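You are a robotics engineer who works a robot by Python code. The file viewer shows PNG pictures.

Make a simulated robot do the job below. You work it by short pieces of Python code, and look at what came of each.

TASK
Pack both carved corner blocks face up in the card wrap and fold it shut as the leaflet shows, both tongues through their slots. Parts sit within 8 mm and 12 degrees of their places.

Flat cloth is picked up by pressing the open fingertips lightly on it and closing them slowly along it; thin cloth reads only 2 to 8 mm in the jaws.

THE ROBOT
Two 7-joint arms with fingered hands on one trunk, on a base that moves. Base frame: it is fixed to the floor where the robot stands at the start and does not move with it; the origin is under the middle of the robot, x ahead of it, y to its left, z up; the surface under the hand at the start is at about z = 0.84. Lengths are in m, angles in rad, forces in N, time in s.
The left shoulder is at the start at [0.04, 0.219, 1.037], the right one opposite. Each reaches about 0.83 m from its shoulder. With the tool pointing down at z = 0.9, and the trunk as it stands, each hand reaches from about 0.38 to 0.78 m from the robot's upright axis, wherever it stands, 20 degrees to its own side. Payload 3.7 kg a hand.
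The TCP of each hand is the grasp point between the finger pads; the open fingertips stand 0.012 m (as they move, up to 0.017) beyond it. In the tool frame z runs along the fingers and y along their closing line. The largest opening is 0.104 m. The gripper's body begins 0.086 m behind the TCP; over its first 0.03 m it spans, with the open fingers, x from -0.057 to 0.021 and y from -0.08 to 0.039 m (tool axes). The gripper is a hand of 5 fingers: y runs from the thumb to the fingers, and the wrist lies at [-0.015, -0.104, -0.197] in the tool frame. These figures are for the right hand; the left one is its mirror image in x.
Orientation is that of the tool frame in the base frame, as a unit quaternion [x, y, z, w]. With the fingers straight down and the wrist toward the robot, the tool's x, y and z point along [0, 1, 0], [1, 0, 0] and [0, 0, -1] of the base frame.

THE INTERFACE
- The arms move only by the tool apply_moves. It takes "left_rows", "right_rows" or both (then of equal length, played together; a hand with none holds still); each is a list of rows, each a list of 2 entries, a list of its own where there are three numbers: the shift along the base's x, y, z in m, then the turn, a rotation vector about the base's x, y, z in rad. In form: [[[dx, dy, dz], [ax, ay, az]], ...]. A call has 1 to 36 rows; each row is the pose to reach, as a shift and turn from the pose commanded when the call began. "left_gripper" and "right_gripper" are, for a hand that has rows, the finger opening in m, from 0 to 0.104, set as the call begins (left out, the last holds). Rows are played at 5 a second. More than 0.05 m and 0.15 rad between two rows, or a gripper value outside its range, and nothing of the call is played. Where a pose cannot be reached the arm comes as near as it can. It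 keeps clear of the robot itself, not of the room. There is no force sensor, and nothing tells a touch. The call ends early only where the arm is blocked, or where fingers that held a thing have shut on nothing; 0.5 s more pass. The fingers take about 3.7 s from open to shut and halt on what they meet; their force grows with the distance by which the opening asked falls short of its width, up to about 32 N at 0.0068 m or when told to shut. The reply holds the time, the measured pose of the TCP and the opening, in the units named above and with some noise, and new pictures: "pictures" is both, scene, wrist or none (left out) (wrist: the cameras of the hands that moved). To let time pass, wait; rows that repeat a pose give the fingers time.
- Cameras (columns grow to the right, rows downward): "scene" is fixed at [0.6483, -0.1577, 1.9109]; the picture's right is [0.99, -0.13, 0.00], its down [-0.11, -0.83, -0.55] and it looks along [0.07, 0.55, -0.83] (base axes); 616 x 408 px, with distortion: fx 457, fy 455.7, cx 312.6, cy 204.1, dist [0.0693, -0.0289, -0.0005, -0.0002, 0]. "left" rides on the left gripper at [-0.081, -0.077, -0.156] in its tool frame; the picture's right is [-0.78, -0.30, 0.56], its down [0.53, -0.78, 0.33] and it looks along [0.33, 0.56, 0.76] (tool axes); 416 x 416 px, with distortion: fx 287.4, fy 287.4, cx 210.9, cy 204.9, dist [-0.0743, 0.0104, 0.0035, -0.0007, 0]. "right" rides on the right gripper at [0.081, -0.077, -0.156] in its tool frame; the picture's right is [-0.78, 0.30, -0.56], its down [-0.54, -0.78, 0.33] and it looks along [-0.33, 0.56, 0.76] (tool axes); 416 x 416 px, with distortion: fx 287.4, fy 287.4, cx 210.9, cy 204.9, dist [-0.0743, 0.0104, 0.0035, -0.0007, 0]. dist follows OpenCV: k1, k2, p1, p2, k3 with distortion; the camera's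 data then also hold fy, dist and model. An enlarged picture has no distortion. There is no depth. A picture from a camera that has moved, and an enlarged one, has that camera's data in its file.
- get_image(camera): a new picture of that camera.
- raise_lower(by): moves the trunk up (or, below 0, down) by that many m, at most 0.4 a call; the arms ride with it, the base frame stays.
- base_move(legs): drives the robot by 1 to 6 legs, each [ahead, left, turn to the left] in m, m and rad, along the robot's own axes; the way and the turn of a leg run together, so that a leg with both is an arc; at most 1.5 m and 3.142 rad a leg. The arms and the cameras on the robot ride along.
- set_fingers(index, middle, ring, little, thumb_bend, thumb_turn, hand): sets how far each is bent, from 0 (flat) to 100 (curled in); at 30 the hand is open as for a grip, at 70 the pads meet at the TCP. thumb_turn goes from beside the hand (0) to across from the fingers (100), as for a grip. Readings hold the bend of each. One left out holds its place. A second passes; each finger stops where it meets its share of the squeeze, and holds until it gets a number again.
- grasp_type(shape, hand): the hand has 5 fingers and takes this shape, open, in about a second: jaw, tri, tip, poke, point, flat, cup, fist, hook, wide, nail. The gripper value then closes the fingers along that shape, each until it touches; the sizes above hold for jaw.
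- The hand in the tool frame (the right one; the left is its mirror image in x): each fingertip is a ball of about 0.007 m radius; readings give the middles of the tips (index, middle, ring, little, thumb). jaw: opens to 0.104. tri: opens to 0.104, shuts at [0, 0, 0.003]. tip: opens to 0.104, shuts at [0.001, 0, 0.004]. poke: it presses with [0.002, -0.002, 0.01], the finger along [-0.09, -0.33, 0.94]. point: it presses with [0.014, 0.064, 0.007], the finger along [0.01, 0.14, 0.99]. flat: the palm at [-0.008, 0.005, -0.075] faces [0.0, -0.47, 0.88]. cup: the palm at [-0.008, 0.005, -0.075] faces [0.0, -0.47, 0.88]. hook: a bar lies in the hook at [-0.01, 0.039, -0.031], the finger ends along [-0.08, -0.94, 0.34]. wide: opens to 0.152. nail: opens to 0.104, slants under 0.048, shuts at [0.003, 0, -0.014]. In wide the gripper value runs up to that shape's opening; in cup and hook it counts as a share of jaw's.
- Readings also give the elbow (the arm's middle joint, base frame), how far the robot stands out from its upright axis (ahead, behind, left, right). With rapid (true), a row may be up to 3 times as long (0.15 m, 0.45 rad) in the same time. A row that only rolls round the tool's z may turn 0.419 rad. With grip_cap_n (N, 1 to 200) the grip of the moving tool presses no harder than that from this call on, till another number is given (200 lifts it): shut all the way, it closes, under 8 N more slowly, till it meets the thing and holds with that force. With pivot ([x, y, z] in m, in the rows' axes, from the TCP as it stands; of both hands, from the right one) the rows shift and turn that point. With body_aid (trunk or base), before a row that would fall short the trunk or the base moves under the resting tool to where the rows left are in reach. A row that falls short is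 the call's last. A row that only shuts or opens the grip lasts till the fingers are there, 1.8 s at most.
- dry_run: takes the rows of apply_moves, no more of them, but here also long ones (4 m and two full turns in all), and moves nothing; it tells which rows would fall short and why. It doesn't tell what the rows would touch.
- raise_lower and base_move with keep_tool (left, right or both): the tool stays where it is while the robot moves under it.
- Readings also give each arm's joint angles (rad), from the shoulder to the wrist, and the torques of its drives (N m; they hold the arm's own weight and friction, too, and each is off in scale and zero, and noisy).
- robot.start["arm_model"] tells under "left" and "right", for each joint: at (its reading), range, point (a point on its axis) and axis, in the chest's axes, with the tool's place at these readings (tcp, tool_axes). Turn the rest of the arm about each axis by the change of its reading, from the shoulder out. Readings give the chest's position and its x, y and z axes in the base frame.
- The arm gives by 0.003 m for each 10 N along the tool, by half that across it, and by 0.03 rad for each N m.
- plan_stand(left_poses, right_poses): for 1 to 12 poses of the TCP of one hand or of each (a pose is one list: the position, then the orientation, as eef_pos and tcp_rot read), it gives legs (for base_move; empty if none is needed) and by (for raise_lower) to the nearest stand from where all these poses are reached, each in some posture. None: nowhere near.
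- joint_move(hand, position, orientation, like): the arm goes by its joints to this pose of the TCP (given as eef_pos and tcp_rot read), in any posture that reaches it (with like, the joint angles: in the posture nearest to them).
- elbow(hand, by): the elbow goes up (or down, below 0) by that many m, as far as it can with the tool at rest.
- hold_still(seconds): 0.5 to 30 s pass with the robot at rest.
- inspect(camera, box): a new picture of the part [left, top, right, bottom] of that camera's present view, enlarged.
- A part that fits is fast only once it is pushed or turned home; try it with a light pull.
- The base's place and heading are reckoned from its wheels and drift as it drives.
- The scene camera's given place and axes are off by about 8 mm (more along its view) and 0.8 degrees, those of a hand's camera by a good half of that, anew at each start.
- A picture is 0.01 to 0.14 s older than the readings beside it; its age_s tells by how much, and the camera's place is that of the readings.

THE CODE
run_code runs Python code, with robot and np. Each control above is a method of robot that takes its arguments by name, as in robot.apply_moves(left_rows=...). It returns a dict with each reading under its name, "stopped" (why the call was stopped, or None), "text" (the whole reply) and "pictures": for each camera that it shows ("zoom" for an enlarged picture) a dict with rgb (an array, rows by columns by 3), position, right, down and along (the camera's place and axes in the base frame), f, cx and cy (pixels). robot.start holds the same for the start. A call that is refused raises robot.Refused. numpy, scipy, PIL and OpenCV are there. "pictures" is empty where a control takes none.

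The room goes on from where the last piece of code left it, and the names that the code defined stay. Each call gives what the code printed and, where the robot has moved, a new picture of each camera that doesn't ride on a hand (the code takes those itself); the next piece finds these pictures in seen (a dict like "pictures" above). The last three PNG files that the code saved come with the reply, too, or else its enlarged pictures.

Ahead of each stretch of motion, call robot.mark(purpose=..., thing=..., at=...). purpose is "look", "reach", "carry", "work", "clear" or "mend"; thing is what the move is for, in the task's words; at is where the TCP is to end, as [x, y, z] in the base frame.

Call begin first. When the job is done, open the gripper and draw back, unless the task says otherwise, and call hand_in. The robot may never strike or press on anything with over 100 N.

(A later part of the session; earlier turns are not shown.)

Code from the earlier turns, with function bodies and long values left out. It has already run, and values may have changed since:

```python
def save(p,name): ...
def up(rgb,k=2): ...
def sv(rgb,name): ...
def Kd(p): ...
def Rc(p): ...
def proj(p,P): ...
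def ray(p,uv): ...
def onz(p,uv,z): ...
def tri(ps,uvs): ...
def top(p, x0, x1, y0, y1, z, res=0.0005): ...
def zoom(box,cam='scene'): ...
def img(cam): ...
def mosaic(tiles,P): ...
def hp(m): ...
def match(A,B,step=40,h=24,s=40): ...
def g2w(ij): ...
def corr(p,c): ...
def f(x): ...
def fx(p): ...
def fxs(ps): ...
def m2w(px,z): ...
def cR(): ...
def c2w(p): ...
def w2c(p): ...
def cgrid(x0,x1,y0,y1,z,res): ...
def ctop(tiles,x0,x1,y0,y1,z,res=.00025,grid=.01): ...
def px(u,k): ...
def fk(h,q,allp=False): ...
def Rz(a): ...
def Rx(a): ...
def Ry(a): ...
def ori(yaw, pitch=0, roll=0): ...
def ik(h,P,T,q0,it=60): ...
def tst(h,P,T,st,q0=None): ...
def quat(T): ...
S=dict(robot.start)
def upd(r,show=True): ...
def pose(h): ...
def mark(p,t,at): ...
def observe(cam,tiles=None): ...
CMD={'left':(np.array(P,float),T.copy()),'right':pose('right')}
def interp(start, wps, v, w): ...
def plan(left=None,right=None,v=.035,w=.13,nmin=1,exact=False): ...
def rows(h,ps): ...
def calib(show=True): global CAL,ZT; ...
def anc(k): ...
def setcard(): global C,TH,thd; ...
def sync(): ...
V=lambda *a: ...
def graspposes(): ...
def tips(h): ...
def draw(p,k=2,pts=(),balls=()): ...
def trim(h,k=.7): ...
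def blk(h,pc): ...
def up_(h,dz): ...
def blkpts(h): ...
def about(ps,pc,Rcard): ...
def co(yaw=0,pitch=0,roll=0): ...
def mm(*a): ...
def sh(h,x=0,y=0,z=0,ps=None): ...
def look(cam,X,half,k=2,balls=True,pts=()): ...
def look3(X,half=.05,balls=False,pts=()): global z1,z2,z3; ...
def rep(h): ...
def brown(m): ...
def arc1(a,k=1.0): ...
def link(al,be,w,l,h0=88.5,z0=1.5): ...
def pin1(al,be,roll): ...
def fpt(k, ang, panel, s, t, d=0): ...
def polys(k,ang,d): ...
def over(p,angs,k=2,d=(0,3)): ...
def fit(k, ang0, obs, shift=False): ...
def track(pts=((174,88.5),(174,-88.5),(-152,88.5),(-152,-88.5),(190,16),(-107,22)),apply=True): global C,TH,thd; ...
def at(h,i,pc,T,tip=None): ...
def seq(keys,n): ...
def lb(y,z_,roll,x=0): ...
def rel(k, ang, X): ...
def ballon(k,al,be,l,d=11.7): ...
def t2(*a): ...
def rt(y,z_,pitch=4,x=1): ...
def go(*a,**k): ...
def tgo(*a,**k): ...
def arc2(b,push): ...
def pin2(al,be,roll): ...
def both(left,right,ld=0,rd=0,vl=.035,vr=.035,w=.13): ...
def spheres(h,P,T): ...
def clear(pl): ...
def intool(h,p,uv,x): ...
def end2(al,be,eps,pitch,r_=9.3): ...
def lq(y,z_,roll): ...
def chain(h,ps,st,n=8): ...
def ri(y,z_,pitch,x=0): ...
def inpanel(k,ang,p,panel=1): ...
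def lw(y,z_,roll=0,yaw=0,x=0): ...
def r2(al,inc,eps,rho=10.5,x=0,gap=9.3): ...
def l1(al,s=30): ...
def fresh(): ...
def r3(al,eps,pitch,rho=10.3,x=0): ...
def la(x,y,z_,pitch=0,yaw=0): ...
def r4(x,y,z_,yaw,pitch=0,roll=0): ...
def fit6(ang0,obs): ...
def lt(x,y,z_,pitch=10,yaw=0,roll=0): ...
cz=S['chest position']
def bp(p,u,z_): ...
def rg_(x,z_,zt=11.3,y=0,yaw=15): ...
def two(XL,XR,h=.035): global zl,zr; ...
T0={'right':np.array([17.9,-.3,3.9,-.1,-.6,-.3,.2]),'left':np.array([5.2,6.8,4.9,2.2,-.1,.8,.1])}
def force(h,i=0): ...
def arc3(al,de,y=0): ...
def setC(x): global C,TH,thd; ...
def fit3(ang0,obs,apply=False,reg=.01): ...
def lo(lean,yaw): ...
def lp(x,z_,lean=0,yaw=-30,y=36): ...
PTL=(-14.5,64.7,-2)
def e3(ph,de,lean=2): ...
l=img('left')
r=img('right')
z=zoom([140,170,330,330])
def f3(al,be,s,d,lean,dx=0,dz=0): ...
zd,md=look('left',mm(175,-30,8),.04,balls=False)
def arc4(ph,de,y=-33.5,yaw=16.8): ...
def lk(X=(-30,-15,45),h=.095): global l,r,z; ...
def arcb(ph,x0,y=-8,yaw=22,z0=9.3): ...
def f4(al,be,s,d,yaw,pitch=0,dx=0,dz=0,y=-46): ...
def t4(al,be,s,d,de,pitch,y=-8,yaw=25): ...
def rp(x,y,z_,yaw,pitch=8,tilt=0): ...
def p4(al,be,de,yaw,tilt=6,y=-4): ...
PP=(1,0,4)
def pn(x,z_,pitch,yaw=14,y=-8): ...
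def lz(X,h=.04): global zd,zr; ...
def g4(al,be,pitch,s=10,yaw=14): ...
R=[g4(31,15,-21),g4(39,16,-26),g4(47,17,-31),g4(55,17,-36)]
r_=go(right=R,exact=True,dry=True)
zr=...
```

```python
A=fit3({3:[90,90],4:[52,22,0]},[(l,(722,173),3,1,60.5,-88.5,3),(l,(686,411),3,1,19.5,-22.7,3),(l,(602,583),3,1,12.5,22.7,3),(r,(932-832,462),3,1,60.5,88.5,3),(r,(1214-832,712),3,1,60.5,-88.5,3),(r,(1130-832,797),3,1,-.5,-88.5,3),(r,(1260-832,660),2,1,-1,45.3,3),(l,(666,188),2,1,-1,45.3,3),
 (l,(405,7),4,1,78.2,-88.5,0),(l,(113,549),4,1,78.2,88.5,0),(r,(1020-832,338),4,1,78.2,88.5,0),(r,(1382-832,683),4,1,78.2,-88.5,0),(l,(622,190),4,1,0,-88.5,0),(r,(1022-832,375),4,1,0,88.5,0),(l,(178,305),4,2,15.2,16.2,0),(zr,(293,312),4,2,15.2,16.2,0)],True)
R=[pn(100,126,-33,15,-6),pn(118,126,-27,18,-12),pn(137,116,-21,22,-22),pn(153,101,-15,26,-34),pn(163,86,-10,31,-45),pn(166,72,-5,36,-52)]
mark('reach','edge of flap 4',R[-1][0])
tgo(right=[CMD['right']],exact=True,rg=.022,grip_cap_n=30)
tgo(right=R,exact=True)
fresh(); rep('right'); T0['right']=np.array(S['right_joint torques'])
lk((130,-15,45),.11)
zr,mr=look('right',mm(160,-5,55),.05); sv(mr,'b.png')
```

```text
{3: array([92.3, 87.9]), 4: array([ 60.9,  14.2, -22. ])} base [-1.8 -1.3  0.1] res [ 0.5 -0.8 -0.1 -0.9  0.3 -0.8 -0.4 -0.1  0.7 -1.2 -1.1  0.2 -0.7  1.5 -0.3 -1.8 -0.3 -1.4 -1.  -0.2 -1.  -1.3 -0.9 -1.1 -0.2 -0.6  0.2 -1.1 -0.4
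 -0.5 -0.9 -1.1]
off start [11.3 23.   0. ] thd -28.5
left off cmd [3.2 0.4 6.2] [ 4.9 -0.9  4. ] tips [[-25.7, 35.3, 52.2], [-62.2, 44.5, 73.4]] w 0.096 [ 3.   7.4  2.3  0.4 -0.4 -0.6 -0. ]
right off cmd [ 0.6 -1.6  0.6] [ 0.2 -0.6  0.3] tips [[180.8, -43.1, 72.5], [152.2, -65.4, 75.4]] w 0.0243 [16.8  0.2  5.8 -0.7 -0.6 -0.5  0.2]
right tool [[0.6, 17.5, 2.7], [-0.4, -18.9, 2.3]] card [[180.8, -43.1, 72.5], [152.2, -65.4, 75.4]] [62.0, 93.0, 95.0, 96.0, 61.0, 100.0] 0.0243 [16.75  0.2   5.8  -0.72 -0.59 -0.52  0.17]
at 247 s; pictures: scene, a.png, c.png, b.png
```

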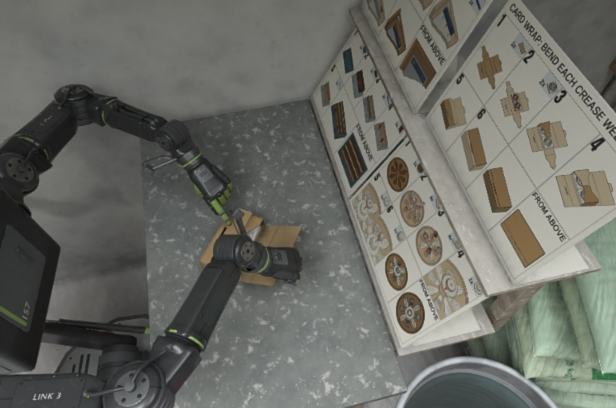

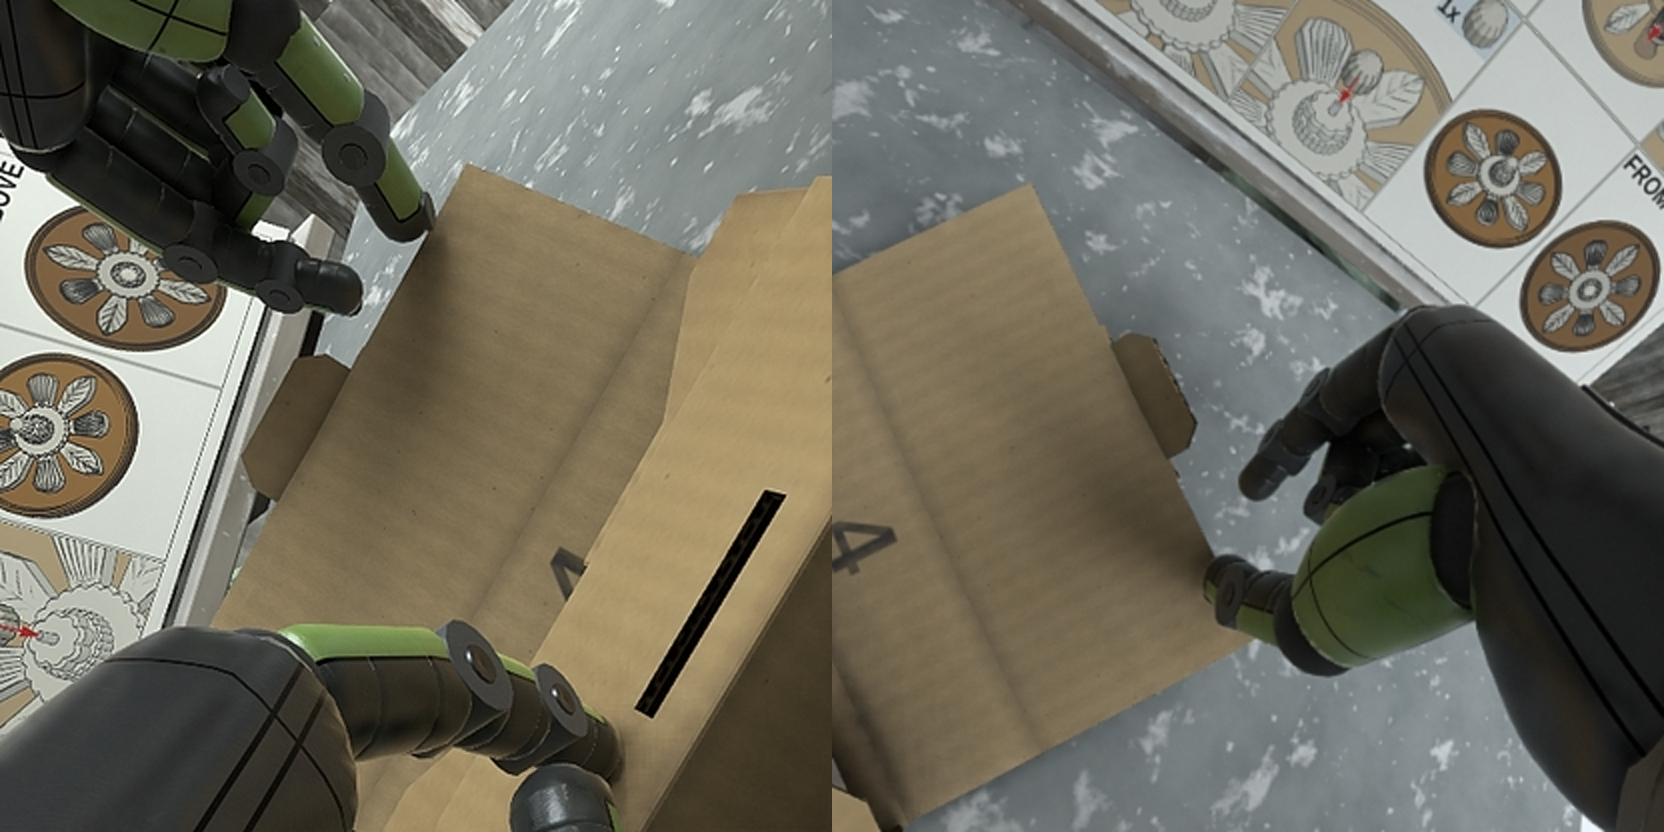

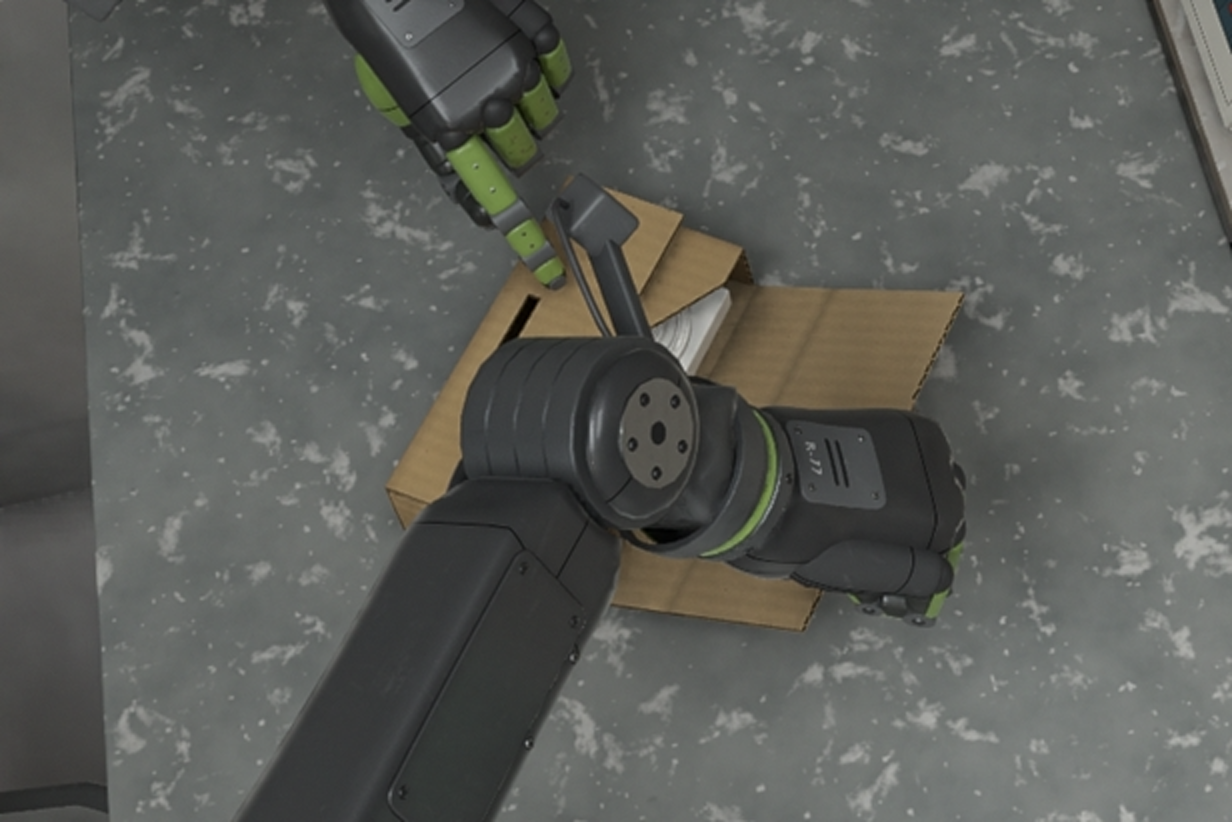

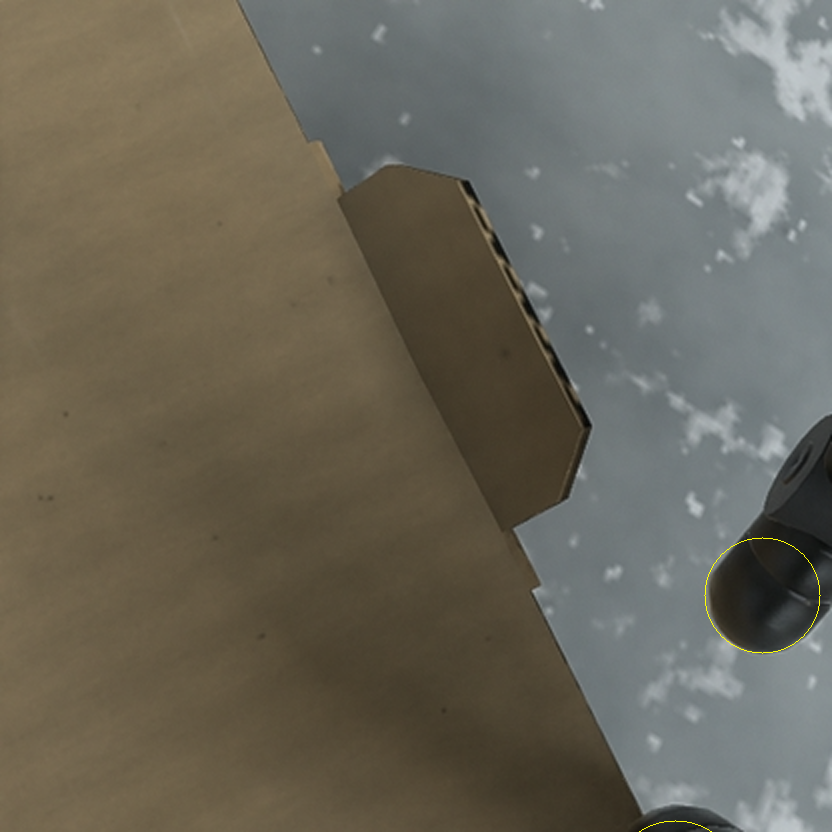

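```python
A=fit3({3:[90,90],4:[30,0,40]},[(l,(817,177),3,1,60.5,-88.5,3),(l,(766,489),3,1,19.5,-22.7,3),(l,(652,718),3,1,12.5,22.7,3),(z,(683,215),3,1,60.5,88.5,3),(z,(386,488),3,1,-.5,-88.5,3),(l,(738,195),2,1,-1,45.3,3),
 (l,(469,164),4,1,78.2,-88.5,0),(z,(961,292),4,1,78.2,88.5,0),(r,(1029-832,183),4,1,78.2,88.5,0),(z,(802,629),4,1,78.2,-88.5,0),(z,(832,287),4,1,0,88.5,0),(r,(1040-832,751),4,1,0,-88.5,0),
 (l,(241,459),4,2,15.2,16.2,0),(zr,(461,181),4,2,15.2,16.2,0),(l,(298,358),4,2,15.2,-16.2,0),(zr,(584,429),4,2,15.2,-16.2,0),(l,(252,488),4,2,8,22.1,0),(zr,(388,165),4,2,8,22.1,0)],True)
print(t2((l,(241,459)),(zr,(461,181))),t2((l,(277,503)),(zr,(338,201))),fpt(4,A[4],1,78.2,0,3))
```

```text
{3: array([91.8, 89.2]), 4: array([28.2,  0.9, 18. ])} base [ 0.1  1.  -0.2] res [-0.1 -0.2 -0.6  0.2  0.   0.   0.4  0.4 -0.7 -0.6 -0.6 -1.5 -0.9 -1.   0.7  0.2 -0.2 -0.1 -0.2  0.4 -0.2  0.5 -0.   0.3  0.6 -0.1 -0.5 -0.5 -0.3
  0.7 -0.2 -0.6  0.4  0.2 -0.5 -0.3]
off start [11.8 23.7  0. ] thd -28.7
(array([168.4,  16.1,  74.9]), array([0.5, 0.5])) (array([159.1,  21.7,  62.7]), array([0.4, 0.4])) [159.2373   0.      60.9977]
at 247 s; pictures: none, as the robot has not moved
```

```python
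IT=(.5,17.5,3.2); TTH=(0,-18.5,2.8)
def ti(x,z_,pitch,yaw=15,y=0): return at('right',0,(x,y,z_),co(yaw,pitch,0),IT)
def tg(al,ga,pitch,s=12,d=10):
    p=fpt(4,[al,0,ga],2,s,0,d); return ti(p[0]-1.2,p[2]+.3,pitch)
R=[ti(180,71,-1,29,-30),ti(179,68,2,22,-13),ti(177,66,4,16,-2),tg(28,25,5,11.5),tg(22,36,7,11.5,8.5),tg(14,50,8,12,7.5),tg(7,65,8,12.5,7),tg(0,80,7,13,6.5)]
for P,T in R: print(np.round(w2c(P+T@V(*IT)/1000)*1000,1),np.round(w2c(P+T@V(*TTH)/1000)*1000,1))
L=[sh('left',0,0,-1.2),sh('left',0,0,-2.4)]; L+=[L[-1]]*(len(R)-2)
mark('mend','tongue of flap 4',ti(166,13,5)[0])
tgo(left=L,right=R,exact=True)
fresh(); rep('right'); force('right')
lz((175,-5,12))
z=zoom([160,175,320,320]); sv(up(z['rgb'],2),'c.png')
```

```text
[180. -30.  71.] [148.8 -47.9  72. ]
[179. -13.  68.] [145.8 -26.9  67.1]
[177.  -2.  66.] [142.6 -12.4  63.9]
[172.2   0.   65.4] [137.6  -9.8  62.7]
[176.1  -0.   55.3] [141.7  -9.7  51.4]
[180.2   0.   40.6] [145.8  -9.7  36. ]
[181.4   0.   27.4] [147.1  -9.7  22.8]
[180.5  -0.   13.7] [146.   -9.7   9.7]
  err left [ 2.7 -3.3  7.3] 0.035
  err right [ 3.3 -3.   1.2] 0.003
left off cmd [ 4.  -1.6  7.3] [ 4.8 -1.3  6.4] tips [[-27.2, 32.3, 52.6], [-62.4, 42.3, 73.0]] w 0.096 [ 2.   7.   1.3  0.5 -0.6 -0.9 -0.1]
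right off cmd [ 4.3 -1.   1.2] [ 3.9 -0.3  0.2] tips [[181.3, -1.5, 14.0], [159.1, -6.6, 14.2]] w 0.0173 [15.2 -2.7  4.6  1.  -0.1  0.1  0.1]
right tool [[0.6, 14.0, 3.2], [1.4, -8.5, 0.2]] card [[181.3, -1.5, 14.0], [159.1, -6.6, 14.2]] [65.0, 97.0, 99.0, 100.0, 65.0, 100.0] 0.0173 [15.15 -2.67  4.56  1.02 -0.08  0.09  0.07]
right force on things (card axes) [-4.7 -3.8  1.2] res [-0.6 -1.8 -1.2  0.5 -0.3  0.1  0. ]
at 250 s; pictures: scene, a.png, c.png
```

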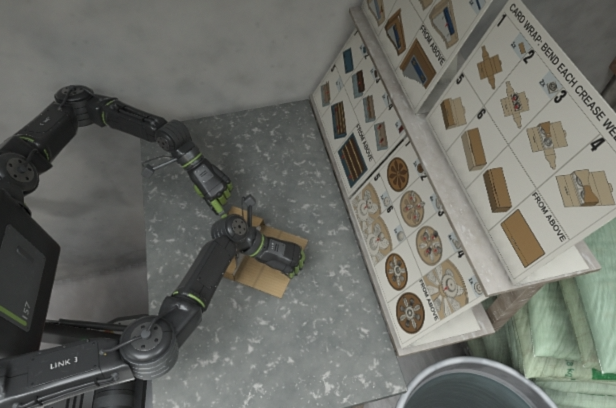

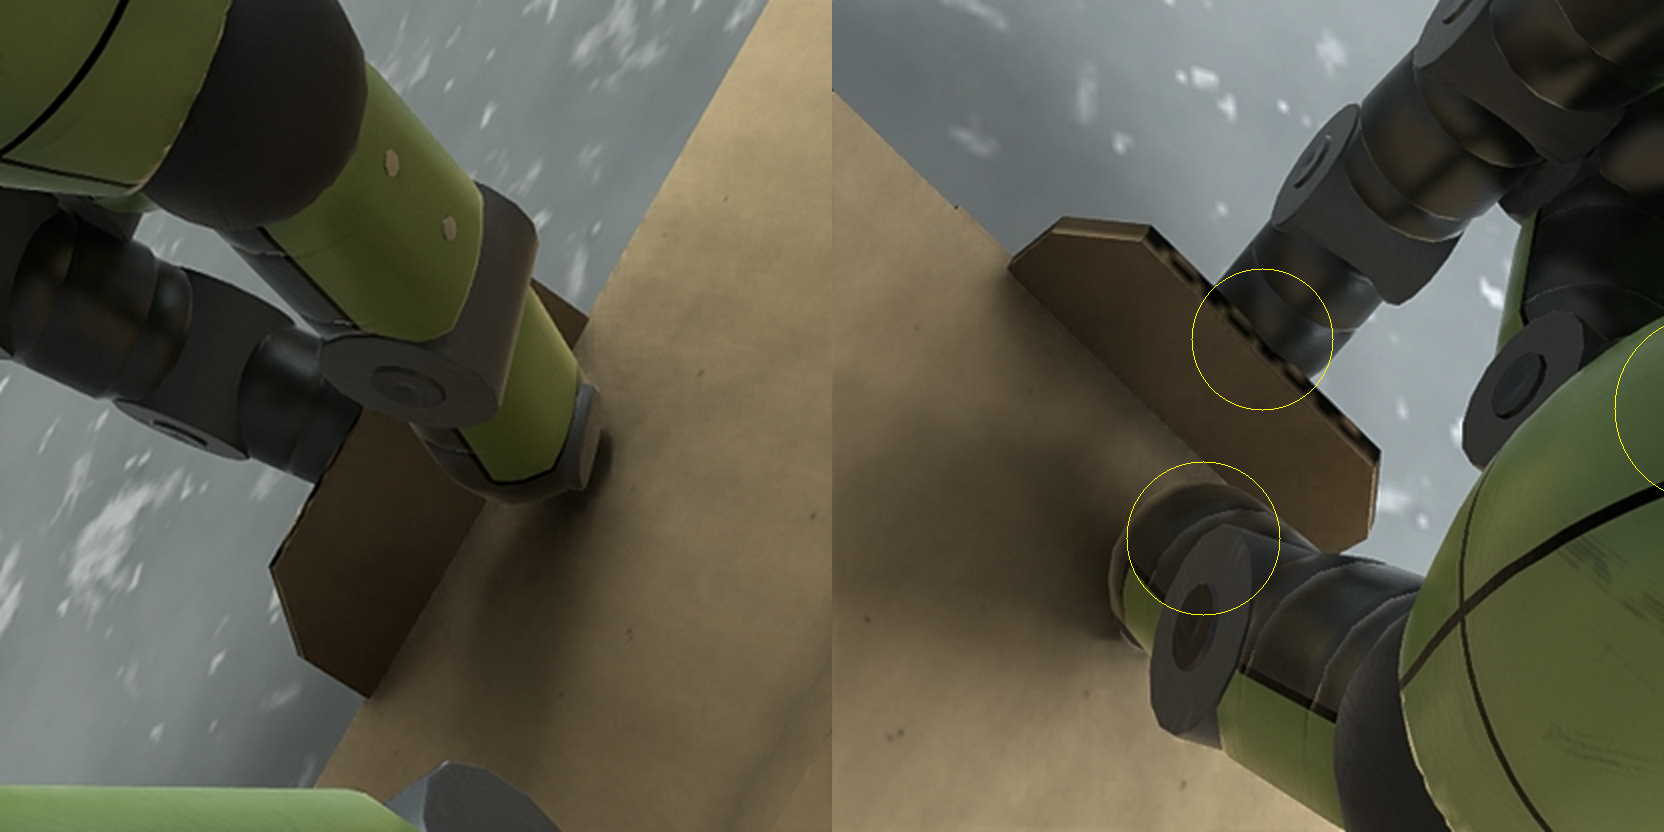

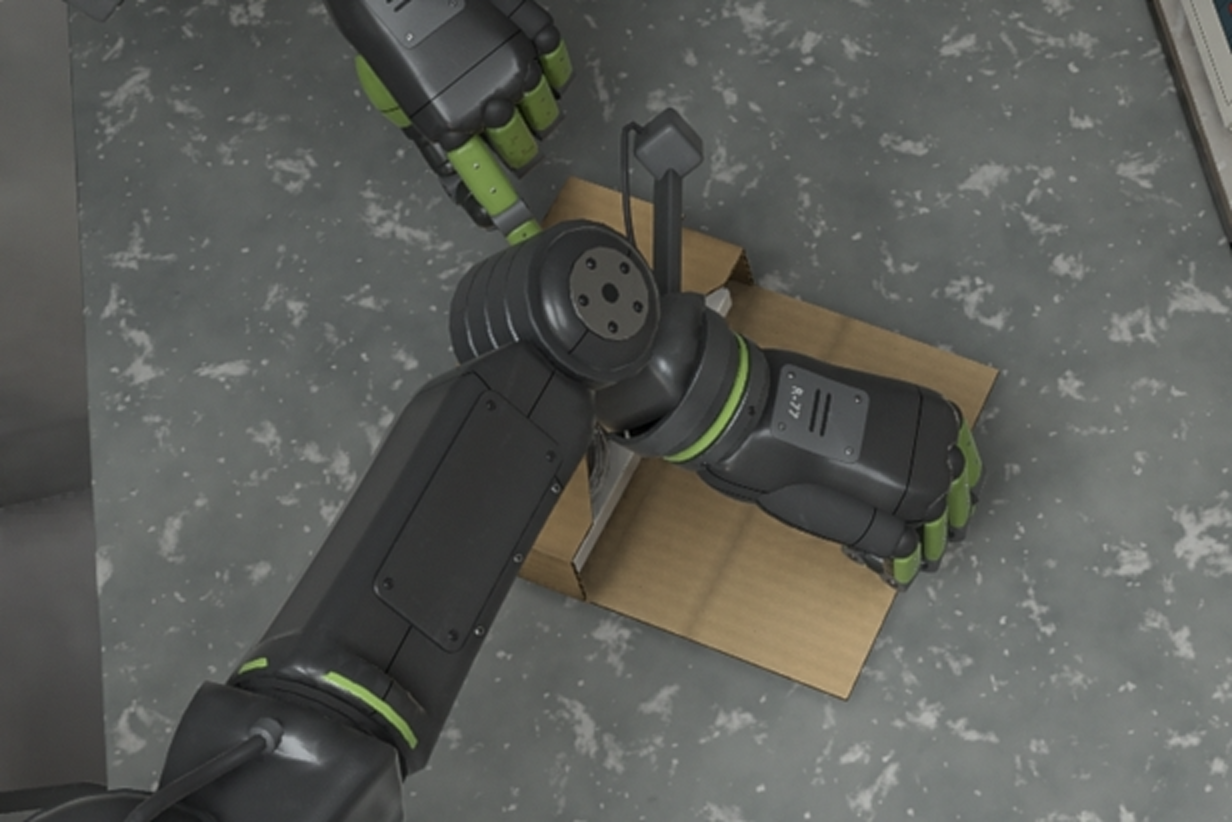

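```python
print(t2((zd,(274,569)),(zr,(1142-832,240))),t2((zd,(369,698)),(zr,(1008-832,268))))
tgo(right=[ti(177,14.3,6),ti(173.5,14.7,3)],exact=True)
fresh(); rep('right'); force('right')
lz((172,-5,12))
```

```text
(array([177.3,  14.9,  16.6]), array([0.1, 0.1])) (array([175.2,  20.8,   1.9]), array([0.1, 0.1]))
left off cmd [ 3.6 -1.7  7.6] [ 4.6 -1.3  6.8] tips [[-27.8, 33.2, 52.1], [-62.6, 42.2, 73.4]] w 0.0001 [ 1.9  6.9  1.3  0.1 -0.5 -0.9 -0.1]
right off cmd [ 2.6 -1.1 -0. ] [ 0.5  0.6 -0.9] tips [[178.9, -0.4, 13.8], [140.8, -9.9, 12.5]] w 0.0241 [16.  -3.   4.8  0.8 -0.1 -0.2  0.1]
right tool [[-0.6, 21.2, 3.9], [0.0, -18.1, 3.1]] card [[178.9, -0.4, 13.8], [140.8, -9.9, 12.5]] [58.0, 93.0, 95.0, 96.0, 61.0, 100.0] 0.0241 [16.   -2.95  4.8   0.75 -0.11 -0.18  0.11]
right force on things (card axes) [-4.1 -2.3  1.2] res [-0.1 -1.7 -1.2  0.3 -0.2  0.1  0. ]
at 251 s; pictures: scene, a.png
```

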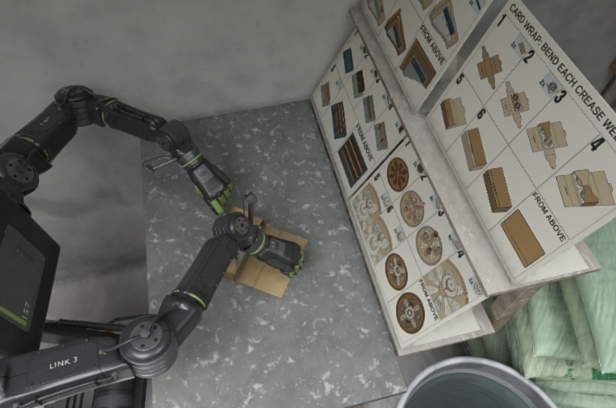

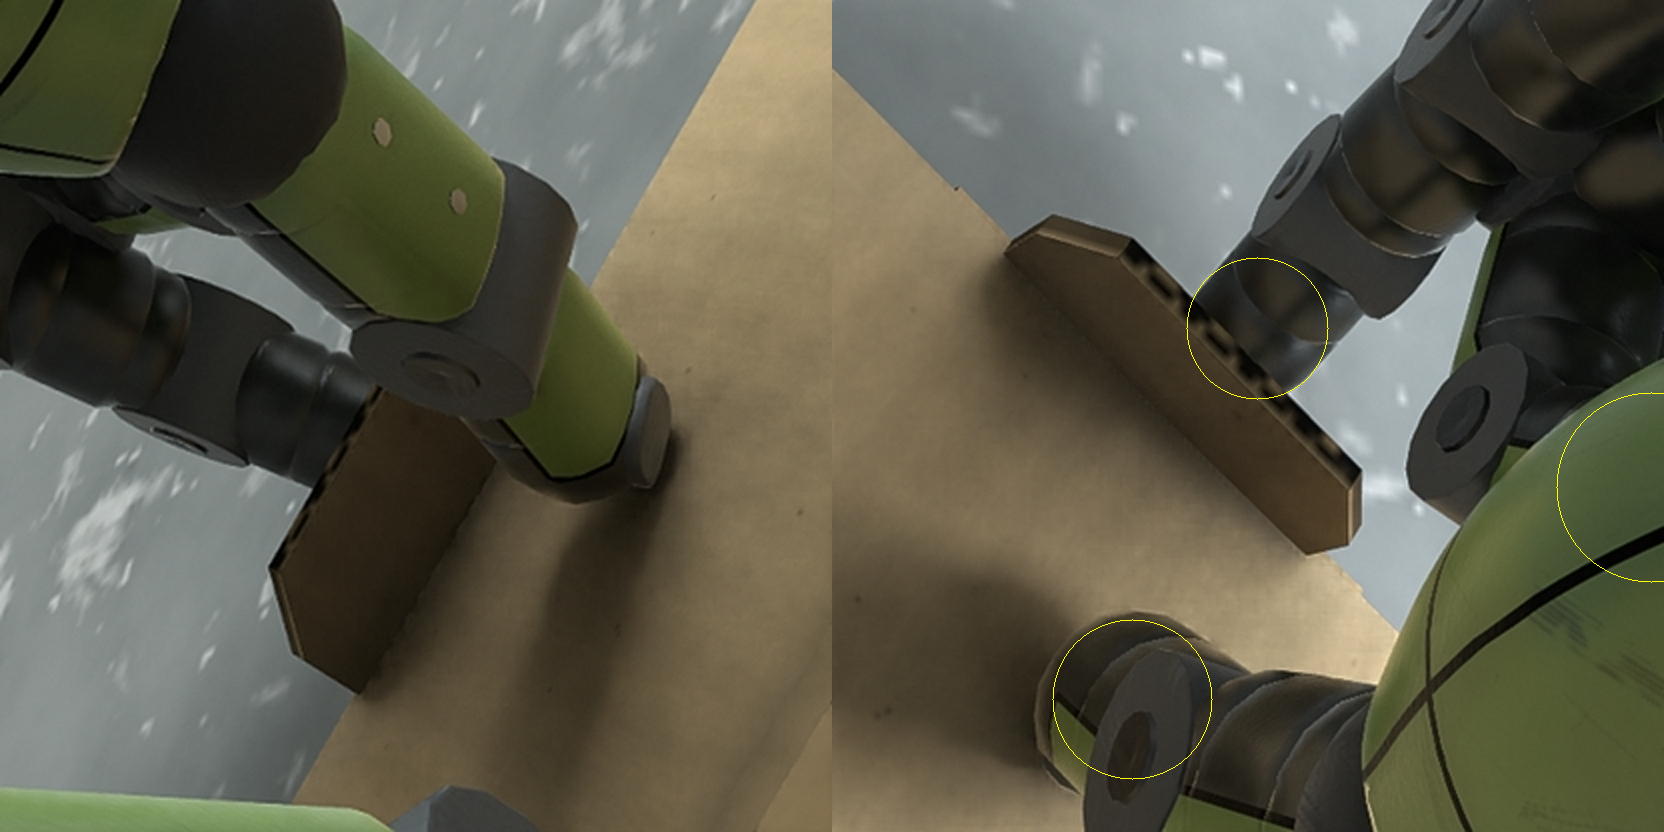

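```python
tgo(right=[ti(170,14.8,3),ti(166.5,14.2,2.5),ti(163.5,12.5,1.5)],exact=True)
fresh(); rep('right'); force('right')
lz((170,-5,10))
```

```text
err right [ 3.3 -2.8  1.1] 0.003
left off cmd [ 3.7 -1.6  7.3] [ 4.6 -1.2  6.5] tips [[-27.8, 33.2, 51.7], [-62.6, 42.3, 73.1]] w 0.0956 [ 1.9  7.4  1.7  0.2 -0.5 -0.8 -0.1]
right off cmd [ 4.3 -0.9  1.1] [ 3.5  1.2 -0.7] tips [[171.0, -0.2, 10.5], [132.4, -9.1, 12.9]] w 0.0232 [14.6 -3.8  4.6  2.3  0.6 -0.3  0.1]
right tool [[-0.7, 20.9, 5.6], [0.6, -18.6, 2.0]] card [[171.0, -0.2, 10.5], [132.4, -9.1, 12.9]] [58.0, 93.0, 95.0, 96.0, 60.0, 100.0] 0.0232 [14.58 -3.79  4.59  2.26  0.57 -0.33  0.13]
right force on things (card axes) [-6.7 -2.1 -0.3] res [-0.  -1.1 -1.4  0.9 -0.2  0.1  0. ]
at 252 s; pictures: scene, a.png
```

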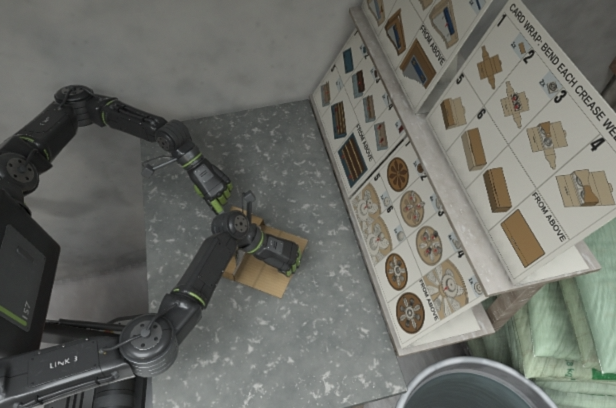

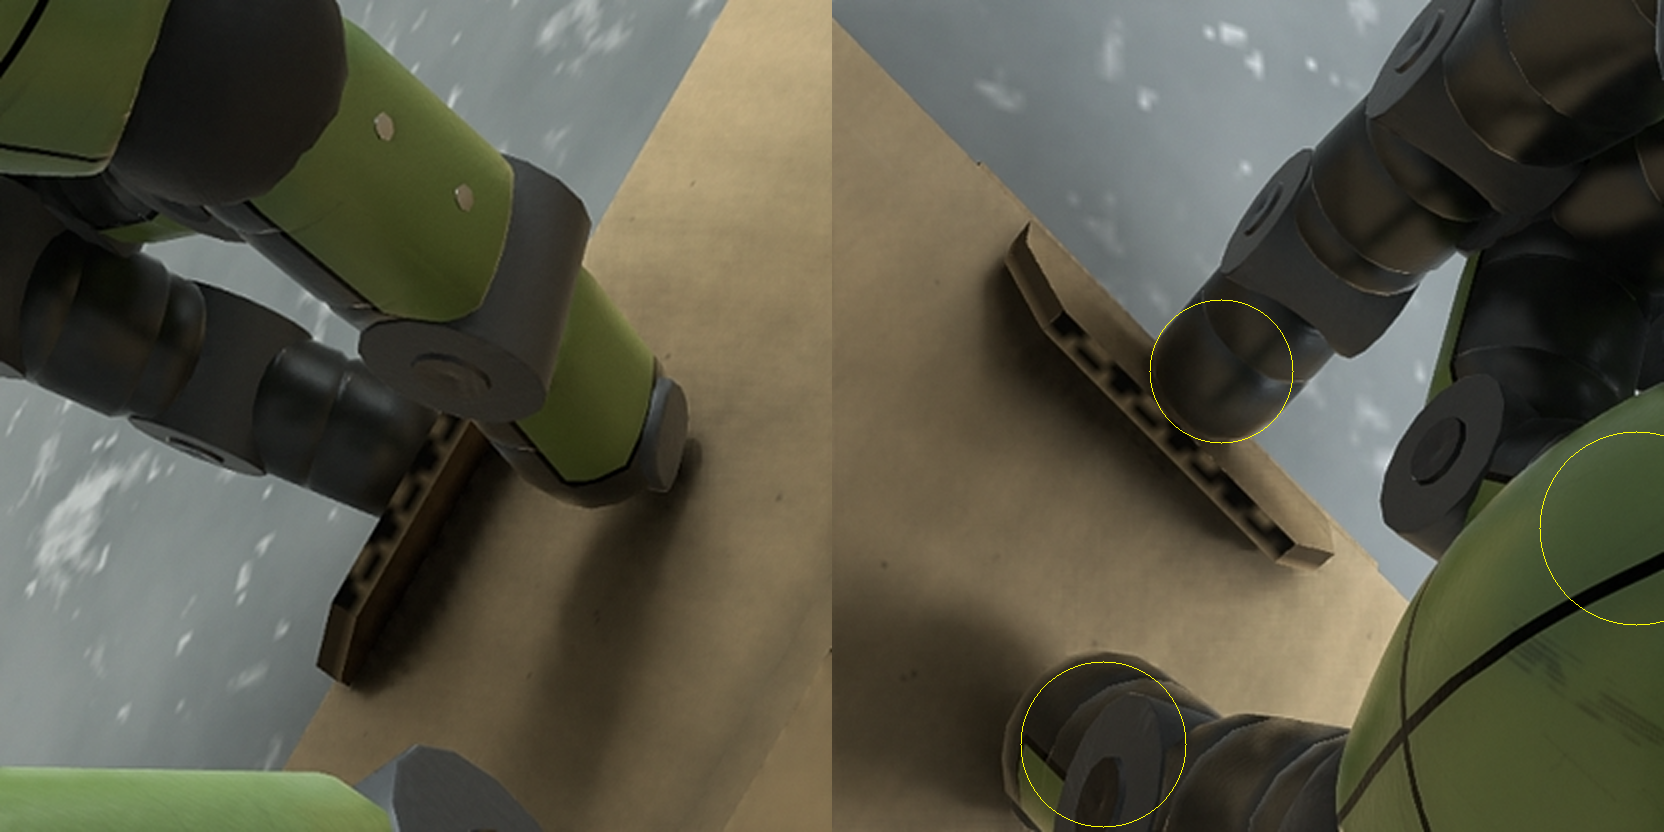

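```python
a1=t2((zd,(352,612)),(zr,(1047-832,327)));a2=t2((zd,(342,682)),(zr,(1007-832,258)));a3=t2((zd,(333,603)),(zr,(1064-832,309)));a4=t2((zd,(317,665)),(zr,(1028-832,226)))
print(a1,a2,a3,a4,bp(zr,(833-832,20),3),bp(zr,(978-832,165),3),bp(zd,(726,2),3),bp(zd,(285,765),3))
m=(a1[0]+a3[0])/2; print(np.degrees(np.arctan2(m[2]-1.5,m[0]-174.3)))
```

```text
(array([160.7,  15.5,  10.1]), array([0.7, 0.7])) (array([166.8,  21.5,   4.6]), array([0.5, 0.5])) (array([162.5,  15.6,  11.5]), array([0.6, 0.6])) (array([170.2,  21.8,   6.2]), array([1., 1.])) [173.   49.6   3. ] [173.1  29.9   3. ] [173.  -56.8   3. ] [172.5  31.1   3. ]
143.78529871788464
at 252 s; pictures: none, as the robot has not moved
```

```python
R=[ti(162.5,11.8,1),ti(174,18,0),ti(184,30,-3,19,-4),ti(185,41,-6,26,-22),ti(183,48,-8,33,-42)]
mark('reach','edge of flap 4',R[-1][0])
tgo(right=R,exact=True)
fresh(); rep('right'); T0['right']=np.array(S['right_joint torques'])
lk((130,-15,40),.11)
zr,mr=look('right',mm(165,-5,45),.05); sv(mr,'b.png')
```

```text
left off cmd [4.4 0.1 7.6] [ 5.  -1.8  7.3] tips [[-25.6, 32.1, 52.9], [-62.0, 42.9, 73.6]] w 0.0 [ 2.5  6.3  1.7  0.3 -0.6 -0.8 -0. ]
right off cmd [ 1.3 -0.1 -0.3] [-0.7  0.8  0.5] tips [[182.8, -42.4, 48.8], [153.4, -60.9, 54.2]] w 0.0225 [17.3 -0.6  5.5 -0.2 -0.4 -0.3  0.1]
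right tool [[0.1, 16.5, 2.7], [0.6, -18.6, 2.0]] card [[182.8, -42.4, 48.8], [153.4, -60.9, 54.2]] [62.0, 93.0, 95.0, 96.0, 61.0, 100.0] 0.0225 [17.34 -0.61  5.49 -0.15 -0.44 -0.27  0.13]
at 254 s; pictures: scene, a.png, c.png, b.png
```

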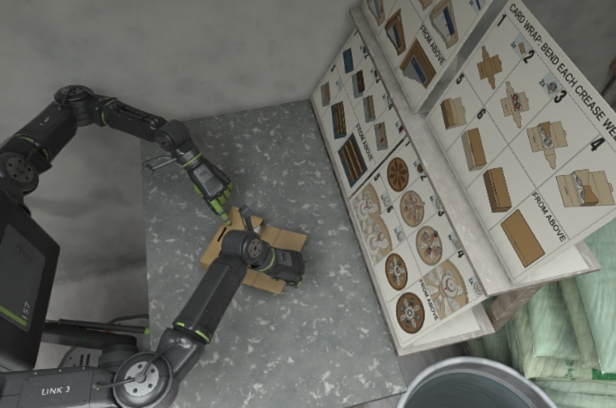

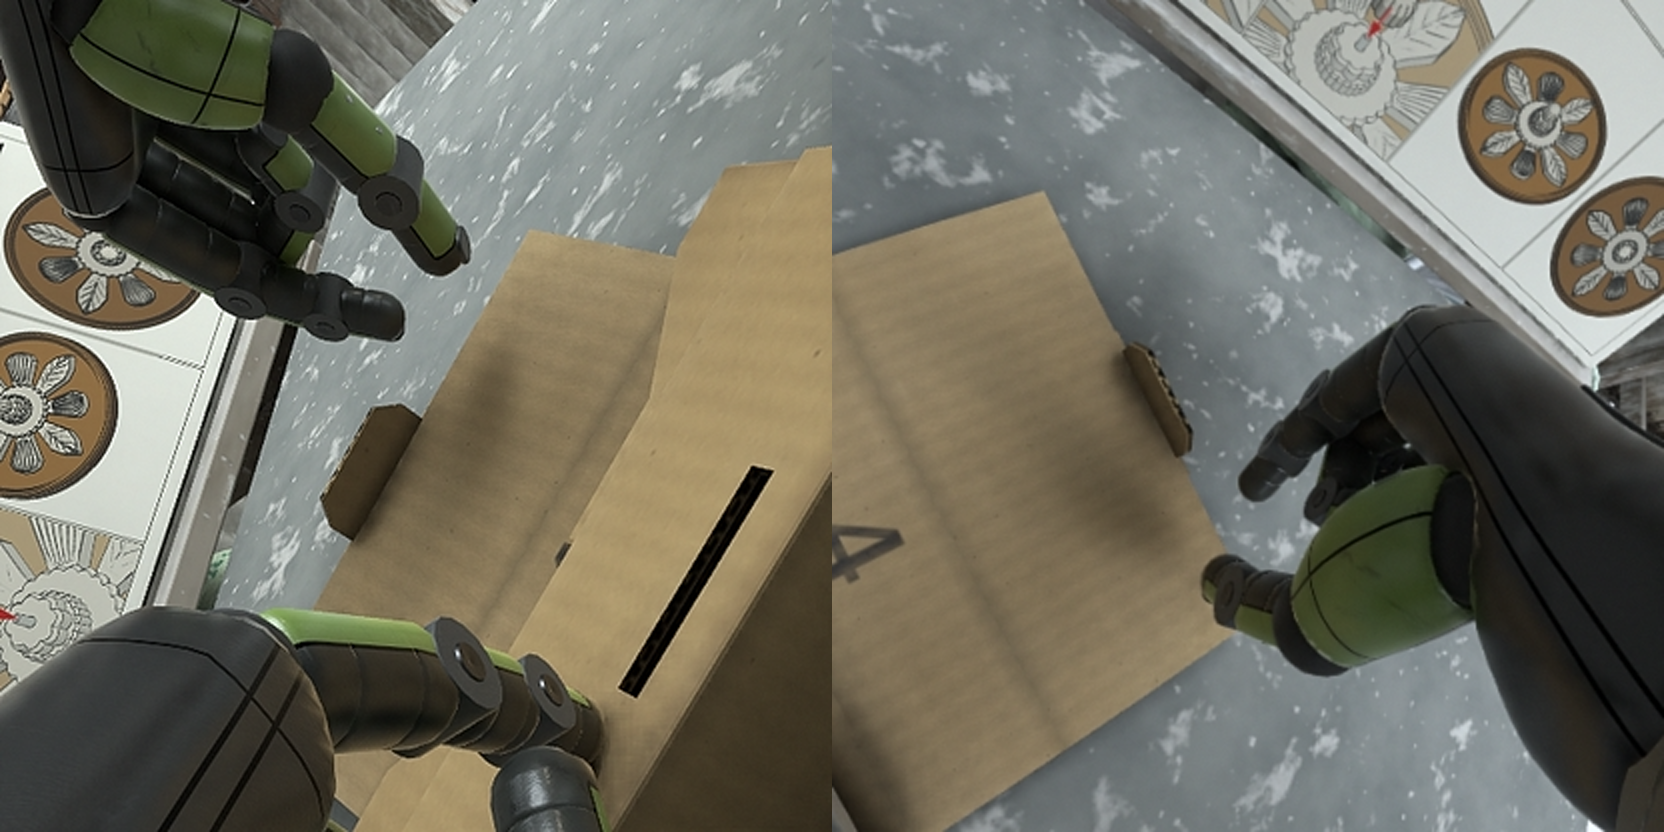

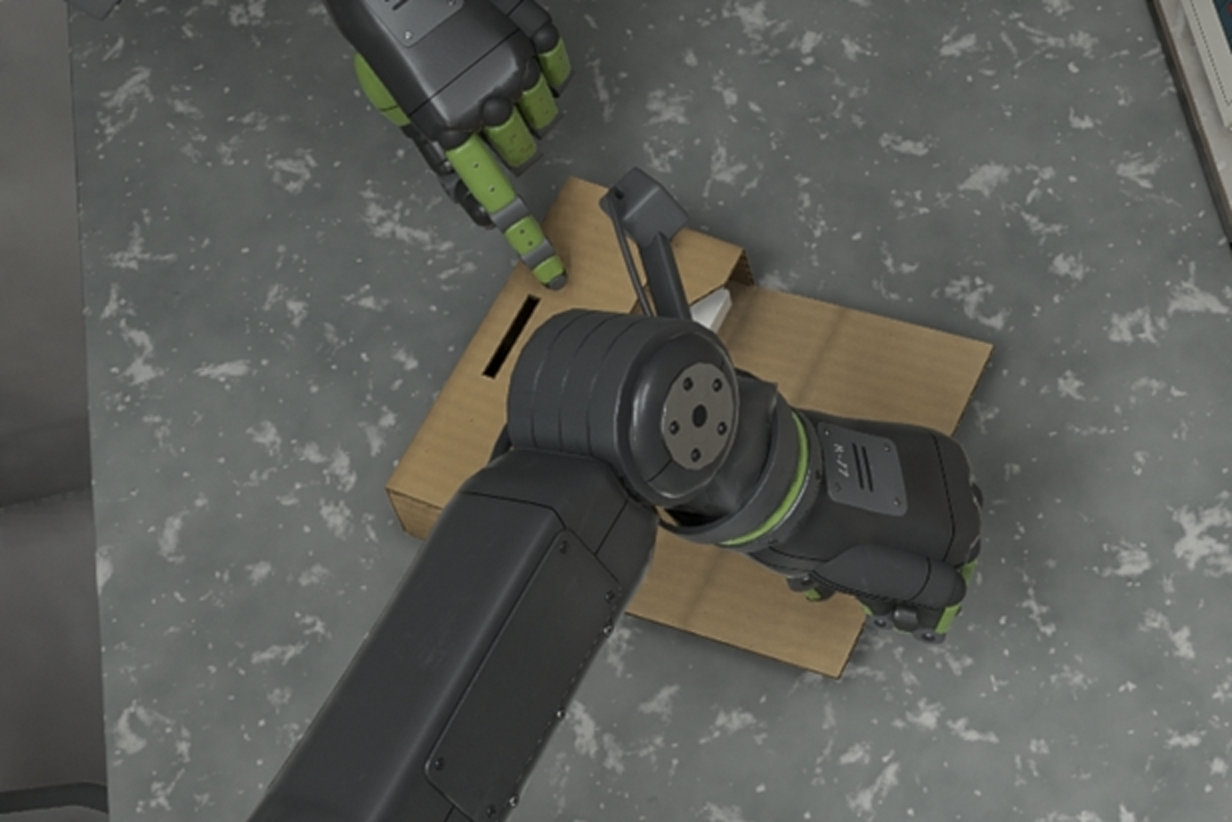

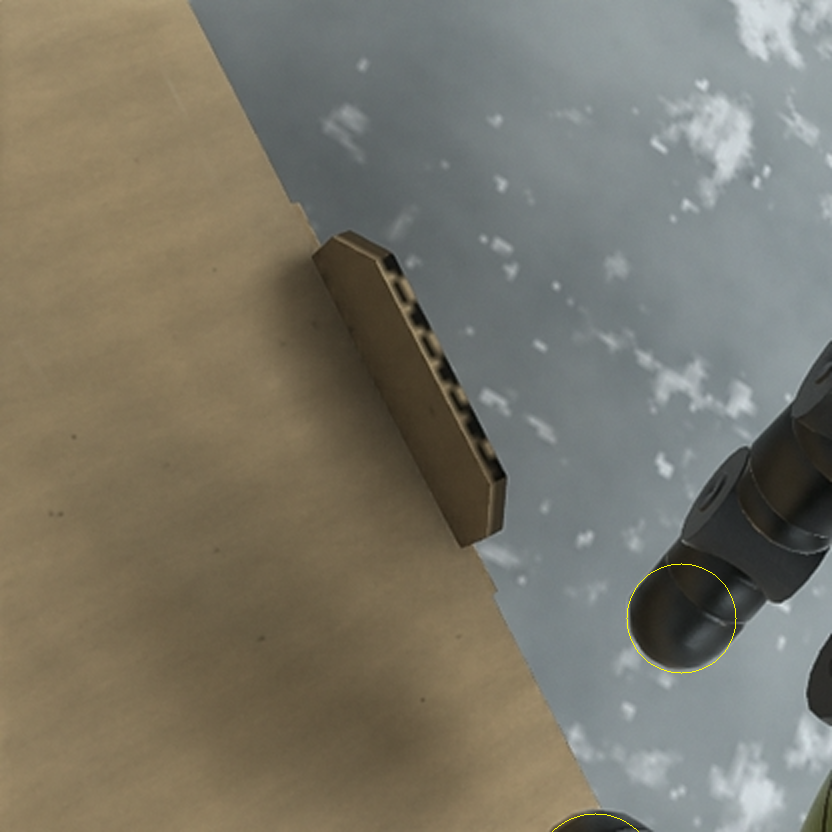

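```python
A=fit3({3:[90,90],4:[10,0,75]},[(l,(804,149),3,1,60.5,-88.5,3),(l,(752,465),3,1,19.5,-22.7,3),(l,(637,698),3,1,12.5,22.7,3),(z,(572,177),3,1,-.5,88.5,3),(z,(386,488),3,1,-.5,-88.5,3),(l,(725,167),2,1,-1,45.3,3),
 (l,(529,229),4,1,78.2,-88.5,0),(z,(993,345),4,1,78.2,88.5,0),(r,(1043-832,191),4,1,78.2,88.5,0),(z,(839,678),4,1,78.2,-88.5,0),(z,(844,309),4,1,0,88.5,0),(r,(1064-832,752),4,1,0,-88.5,0),
 (l,(324,503),4,2,15.2,16.2,0),(zr,(377,261),4,2,15.2,16.2,0),(l,(375,409),4,2,15.2,-16.2,0),(zr,(490,484),4,2,15.2,-16.2,0),(l,(330,526),4,2,8,22.1,0),(zr,(334,238),4,2,8,22.1,0)],True)
print(t2((l,(324,503)),(zr,(377,261))),t2((l,(354,542)),(zr,(312,257))),fpt(4,A[4],1,78.2,0,3))
print(inpanel(3,A[3],w2c(tips('left')[0])*1000), np.round(w2c(CMD['left'][0]+CMD['left'][1]@V(*PTL)/1000)*1000,1))
```

```text
{3: array([93.2, 86. ]), 4: array([10.1,  1.6, 76.7])} base [ 0.3 -0.9 -0.1] res [-0.5  0.2 -0.5  1.  -0.   0.5 -0.8  0.3 -0.   0.6  0.6  0.4 -0.1  0.1 -0.6 -0.6  0.8  0.1 -1.1 -0.4 -0.1 -0.1  1.6 -0.5 -0.7 -0.2  0.1  0.4 -0.1
  0.2  0.7  1.1  0.6  1.7  0.2  0.5]
off start [11.7 22.8  0. ] thd -28.8
(array([171.4,  16.4,  40.5]), array([0.4, 0.4])) (array([170.2,  21.9,  26.6]), array([0.7, 0.7])) [172.0325   0.      24.3418]
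[19.  33.   8.5] [-30.   32.8  44.9]
at 254 s; pictures: none, as the robot has not moved
```

```python
PTR=(14,64.5,-1.3)
def c4(al,be,yaw,pitch,tilt,de=3,y=-40):
    p=fpt(4,[al,be],1,78.2,0,3); return rp(p[0]+6.3-de,y,p[2]-6,yaw,pitch,tilt)
def s4(al,be,s,yaw,pitch,tilt,dx=0,dz=0,y=-40,d=9.3):
    p=fpt(4,[al,be],1,s,0,d); return rp(p[0]+dx,y,p[2]+dz,yaw,pitch,tilt)
R=[rp(208,-24,34,37,-6,4),rp(195,-34,26,41,-4,8),rp(185,-40,19,45,-3,12),c4(11,2,48,-2,14,3),c4(16,6,50,-1,14,5),c4(25,11,53,0,14,5.5),c4(37,14,56,1,13,5),c4(50,14,59,2,12,4),c4(63,15,62,3,10,4),c4(76,15,65,4,8,4),
   s4(88,17,71,68,5,6,-4),s4(91,30,65,71,6,4,-4.5,-1),s4(91,45,60,75,7,2,-4,-2),s4(91,60,58,79,8,0,-3,-2.5)]
for P,T in R: print(np.round(w2c(P+T@V(*PTR)/1000)*1000),end=' ')
print(); print('\n'.join(chain('right',R,(cz[0],cz[1],0,S['chest position'][2]),3)))
def sph(h,P,T):
    s=1 if h=='right' else -1
    L=[((.014,.064,-.001),.009),((.013,.058,-.025),.01),((.012,.045,-.048),.012),((.018,.015,-.03),.018),((-.012,.015,-.04),.022),((-.04,.012,-.04),.022),((0,.022,-.075),.024),((-.035,.02,-.075),.024),((.005,-.025,-.07),.024),((-.015,-.02,-.1),.04),((-.015,-.065,-.145),.04),((-.015,-.104,-.197),.055),((.081,-.077,-.156),.03),((.045,-.075,-.155),.015)]
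    return np.array([P+T@V(s*p[0],p[1],p[2]) for p,_ in L]),np.array([r for _,r in L])
spheres=sph
clear(dict(left=[CMD['left']]*(len(R)+1),right=R+[s4(91,89,58,82,8,0)]))
r_=go(right=R,exact=True,dry=True)
```

```text
[208. -24.  34.] [195. -34.  26.] [185. -40.  19.] [175. -40.  21.] [168. -40.  37.] [156. -40.  61.] [138. -40.  84.] [117. -40. 102.] [ 90. -40. 115.] [ 62. -40. 120.] [ 35. -40. 120.] [ 16. -40. 108.] [  5. -40.  95.] [ -3. -40.  82.] 
e0 q4=1.26 min(q2)0.59 el[0.39 0.02 1.1 ]
e0 q4=1.34 min(q2)0.66 el[ 0.39 -0.    1.09]
e0 q4=1.36 min(q2)0.71 el[ 0.38 -0.02  1.08]
e0 q4=1.38 min(q7)0.67 el[ 0.38 -0.02  1.08]
e0 q4=1.43 min(q7)0.66 el[ 0.38 -0.03  1.09]
e0 q4=1.49 min(q7)0.64 el[ 0.38 -0.04  1.1 ]
e0 q4=1.58 min(q7)0.66 el[ 0.38 -0.04  1.1 ]
e0 q4=1.66 min(q7)0.68 el[ 0.38 -0.05  1.11]
e0 q4=1.76 min(q7)0.72 el[ 0.38 -0.05  1.11]
e0 q4=1.85 min(q4)0.66 el[ 0.38 -0.05  1.11]
e0 q4=1.93 min(q4)0.58 el[ 0.38 -0.05  1.11]
e0 q4=1.99 min(q4)0.53 el[ 0.38 -0.04  1.1 ]
e0 q4=2.01 min(q4)0.50 el[ 0.37 -0.05  1.09]
e0 q4=2.02 min(q4)0.49 el[ 0.37 -0.05  1.09]
hand-hand gap mm [156, 164, 177, 181, 179, 176, 170, 156, 137, 118, 99, 83, 73, 66, 60]
14 rows: every row is in reach
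right fingertips at the last pose, as now bent (base frame): [[0.467, 0.365, 0.91], [0.456, 0.338, 0.958], [0.466, 0.325, 0.966], [0.474, 0.315, 0.972], [0.444, 0.338, 0.906]]
at 254 s; pictures: scene
```

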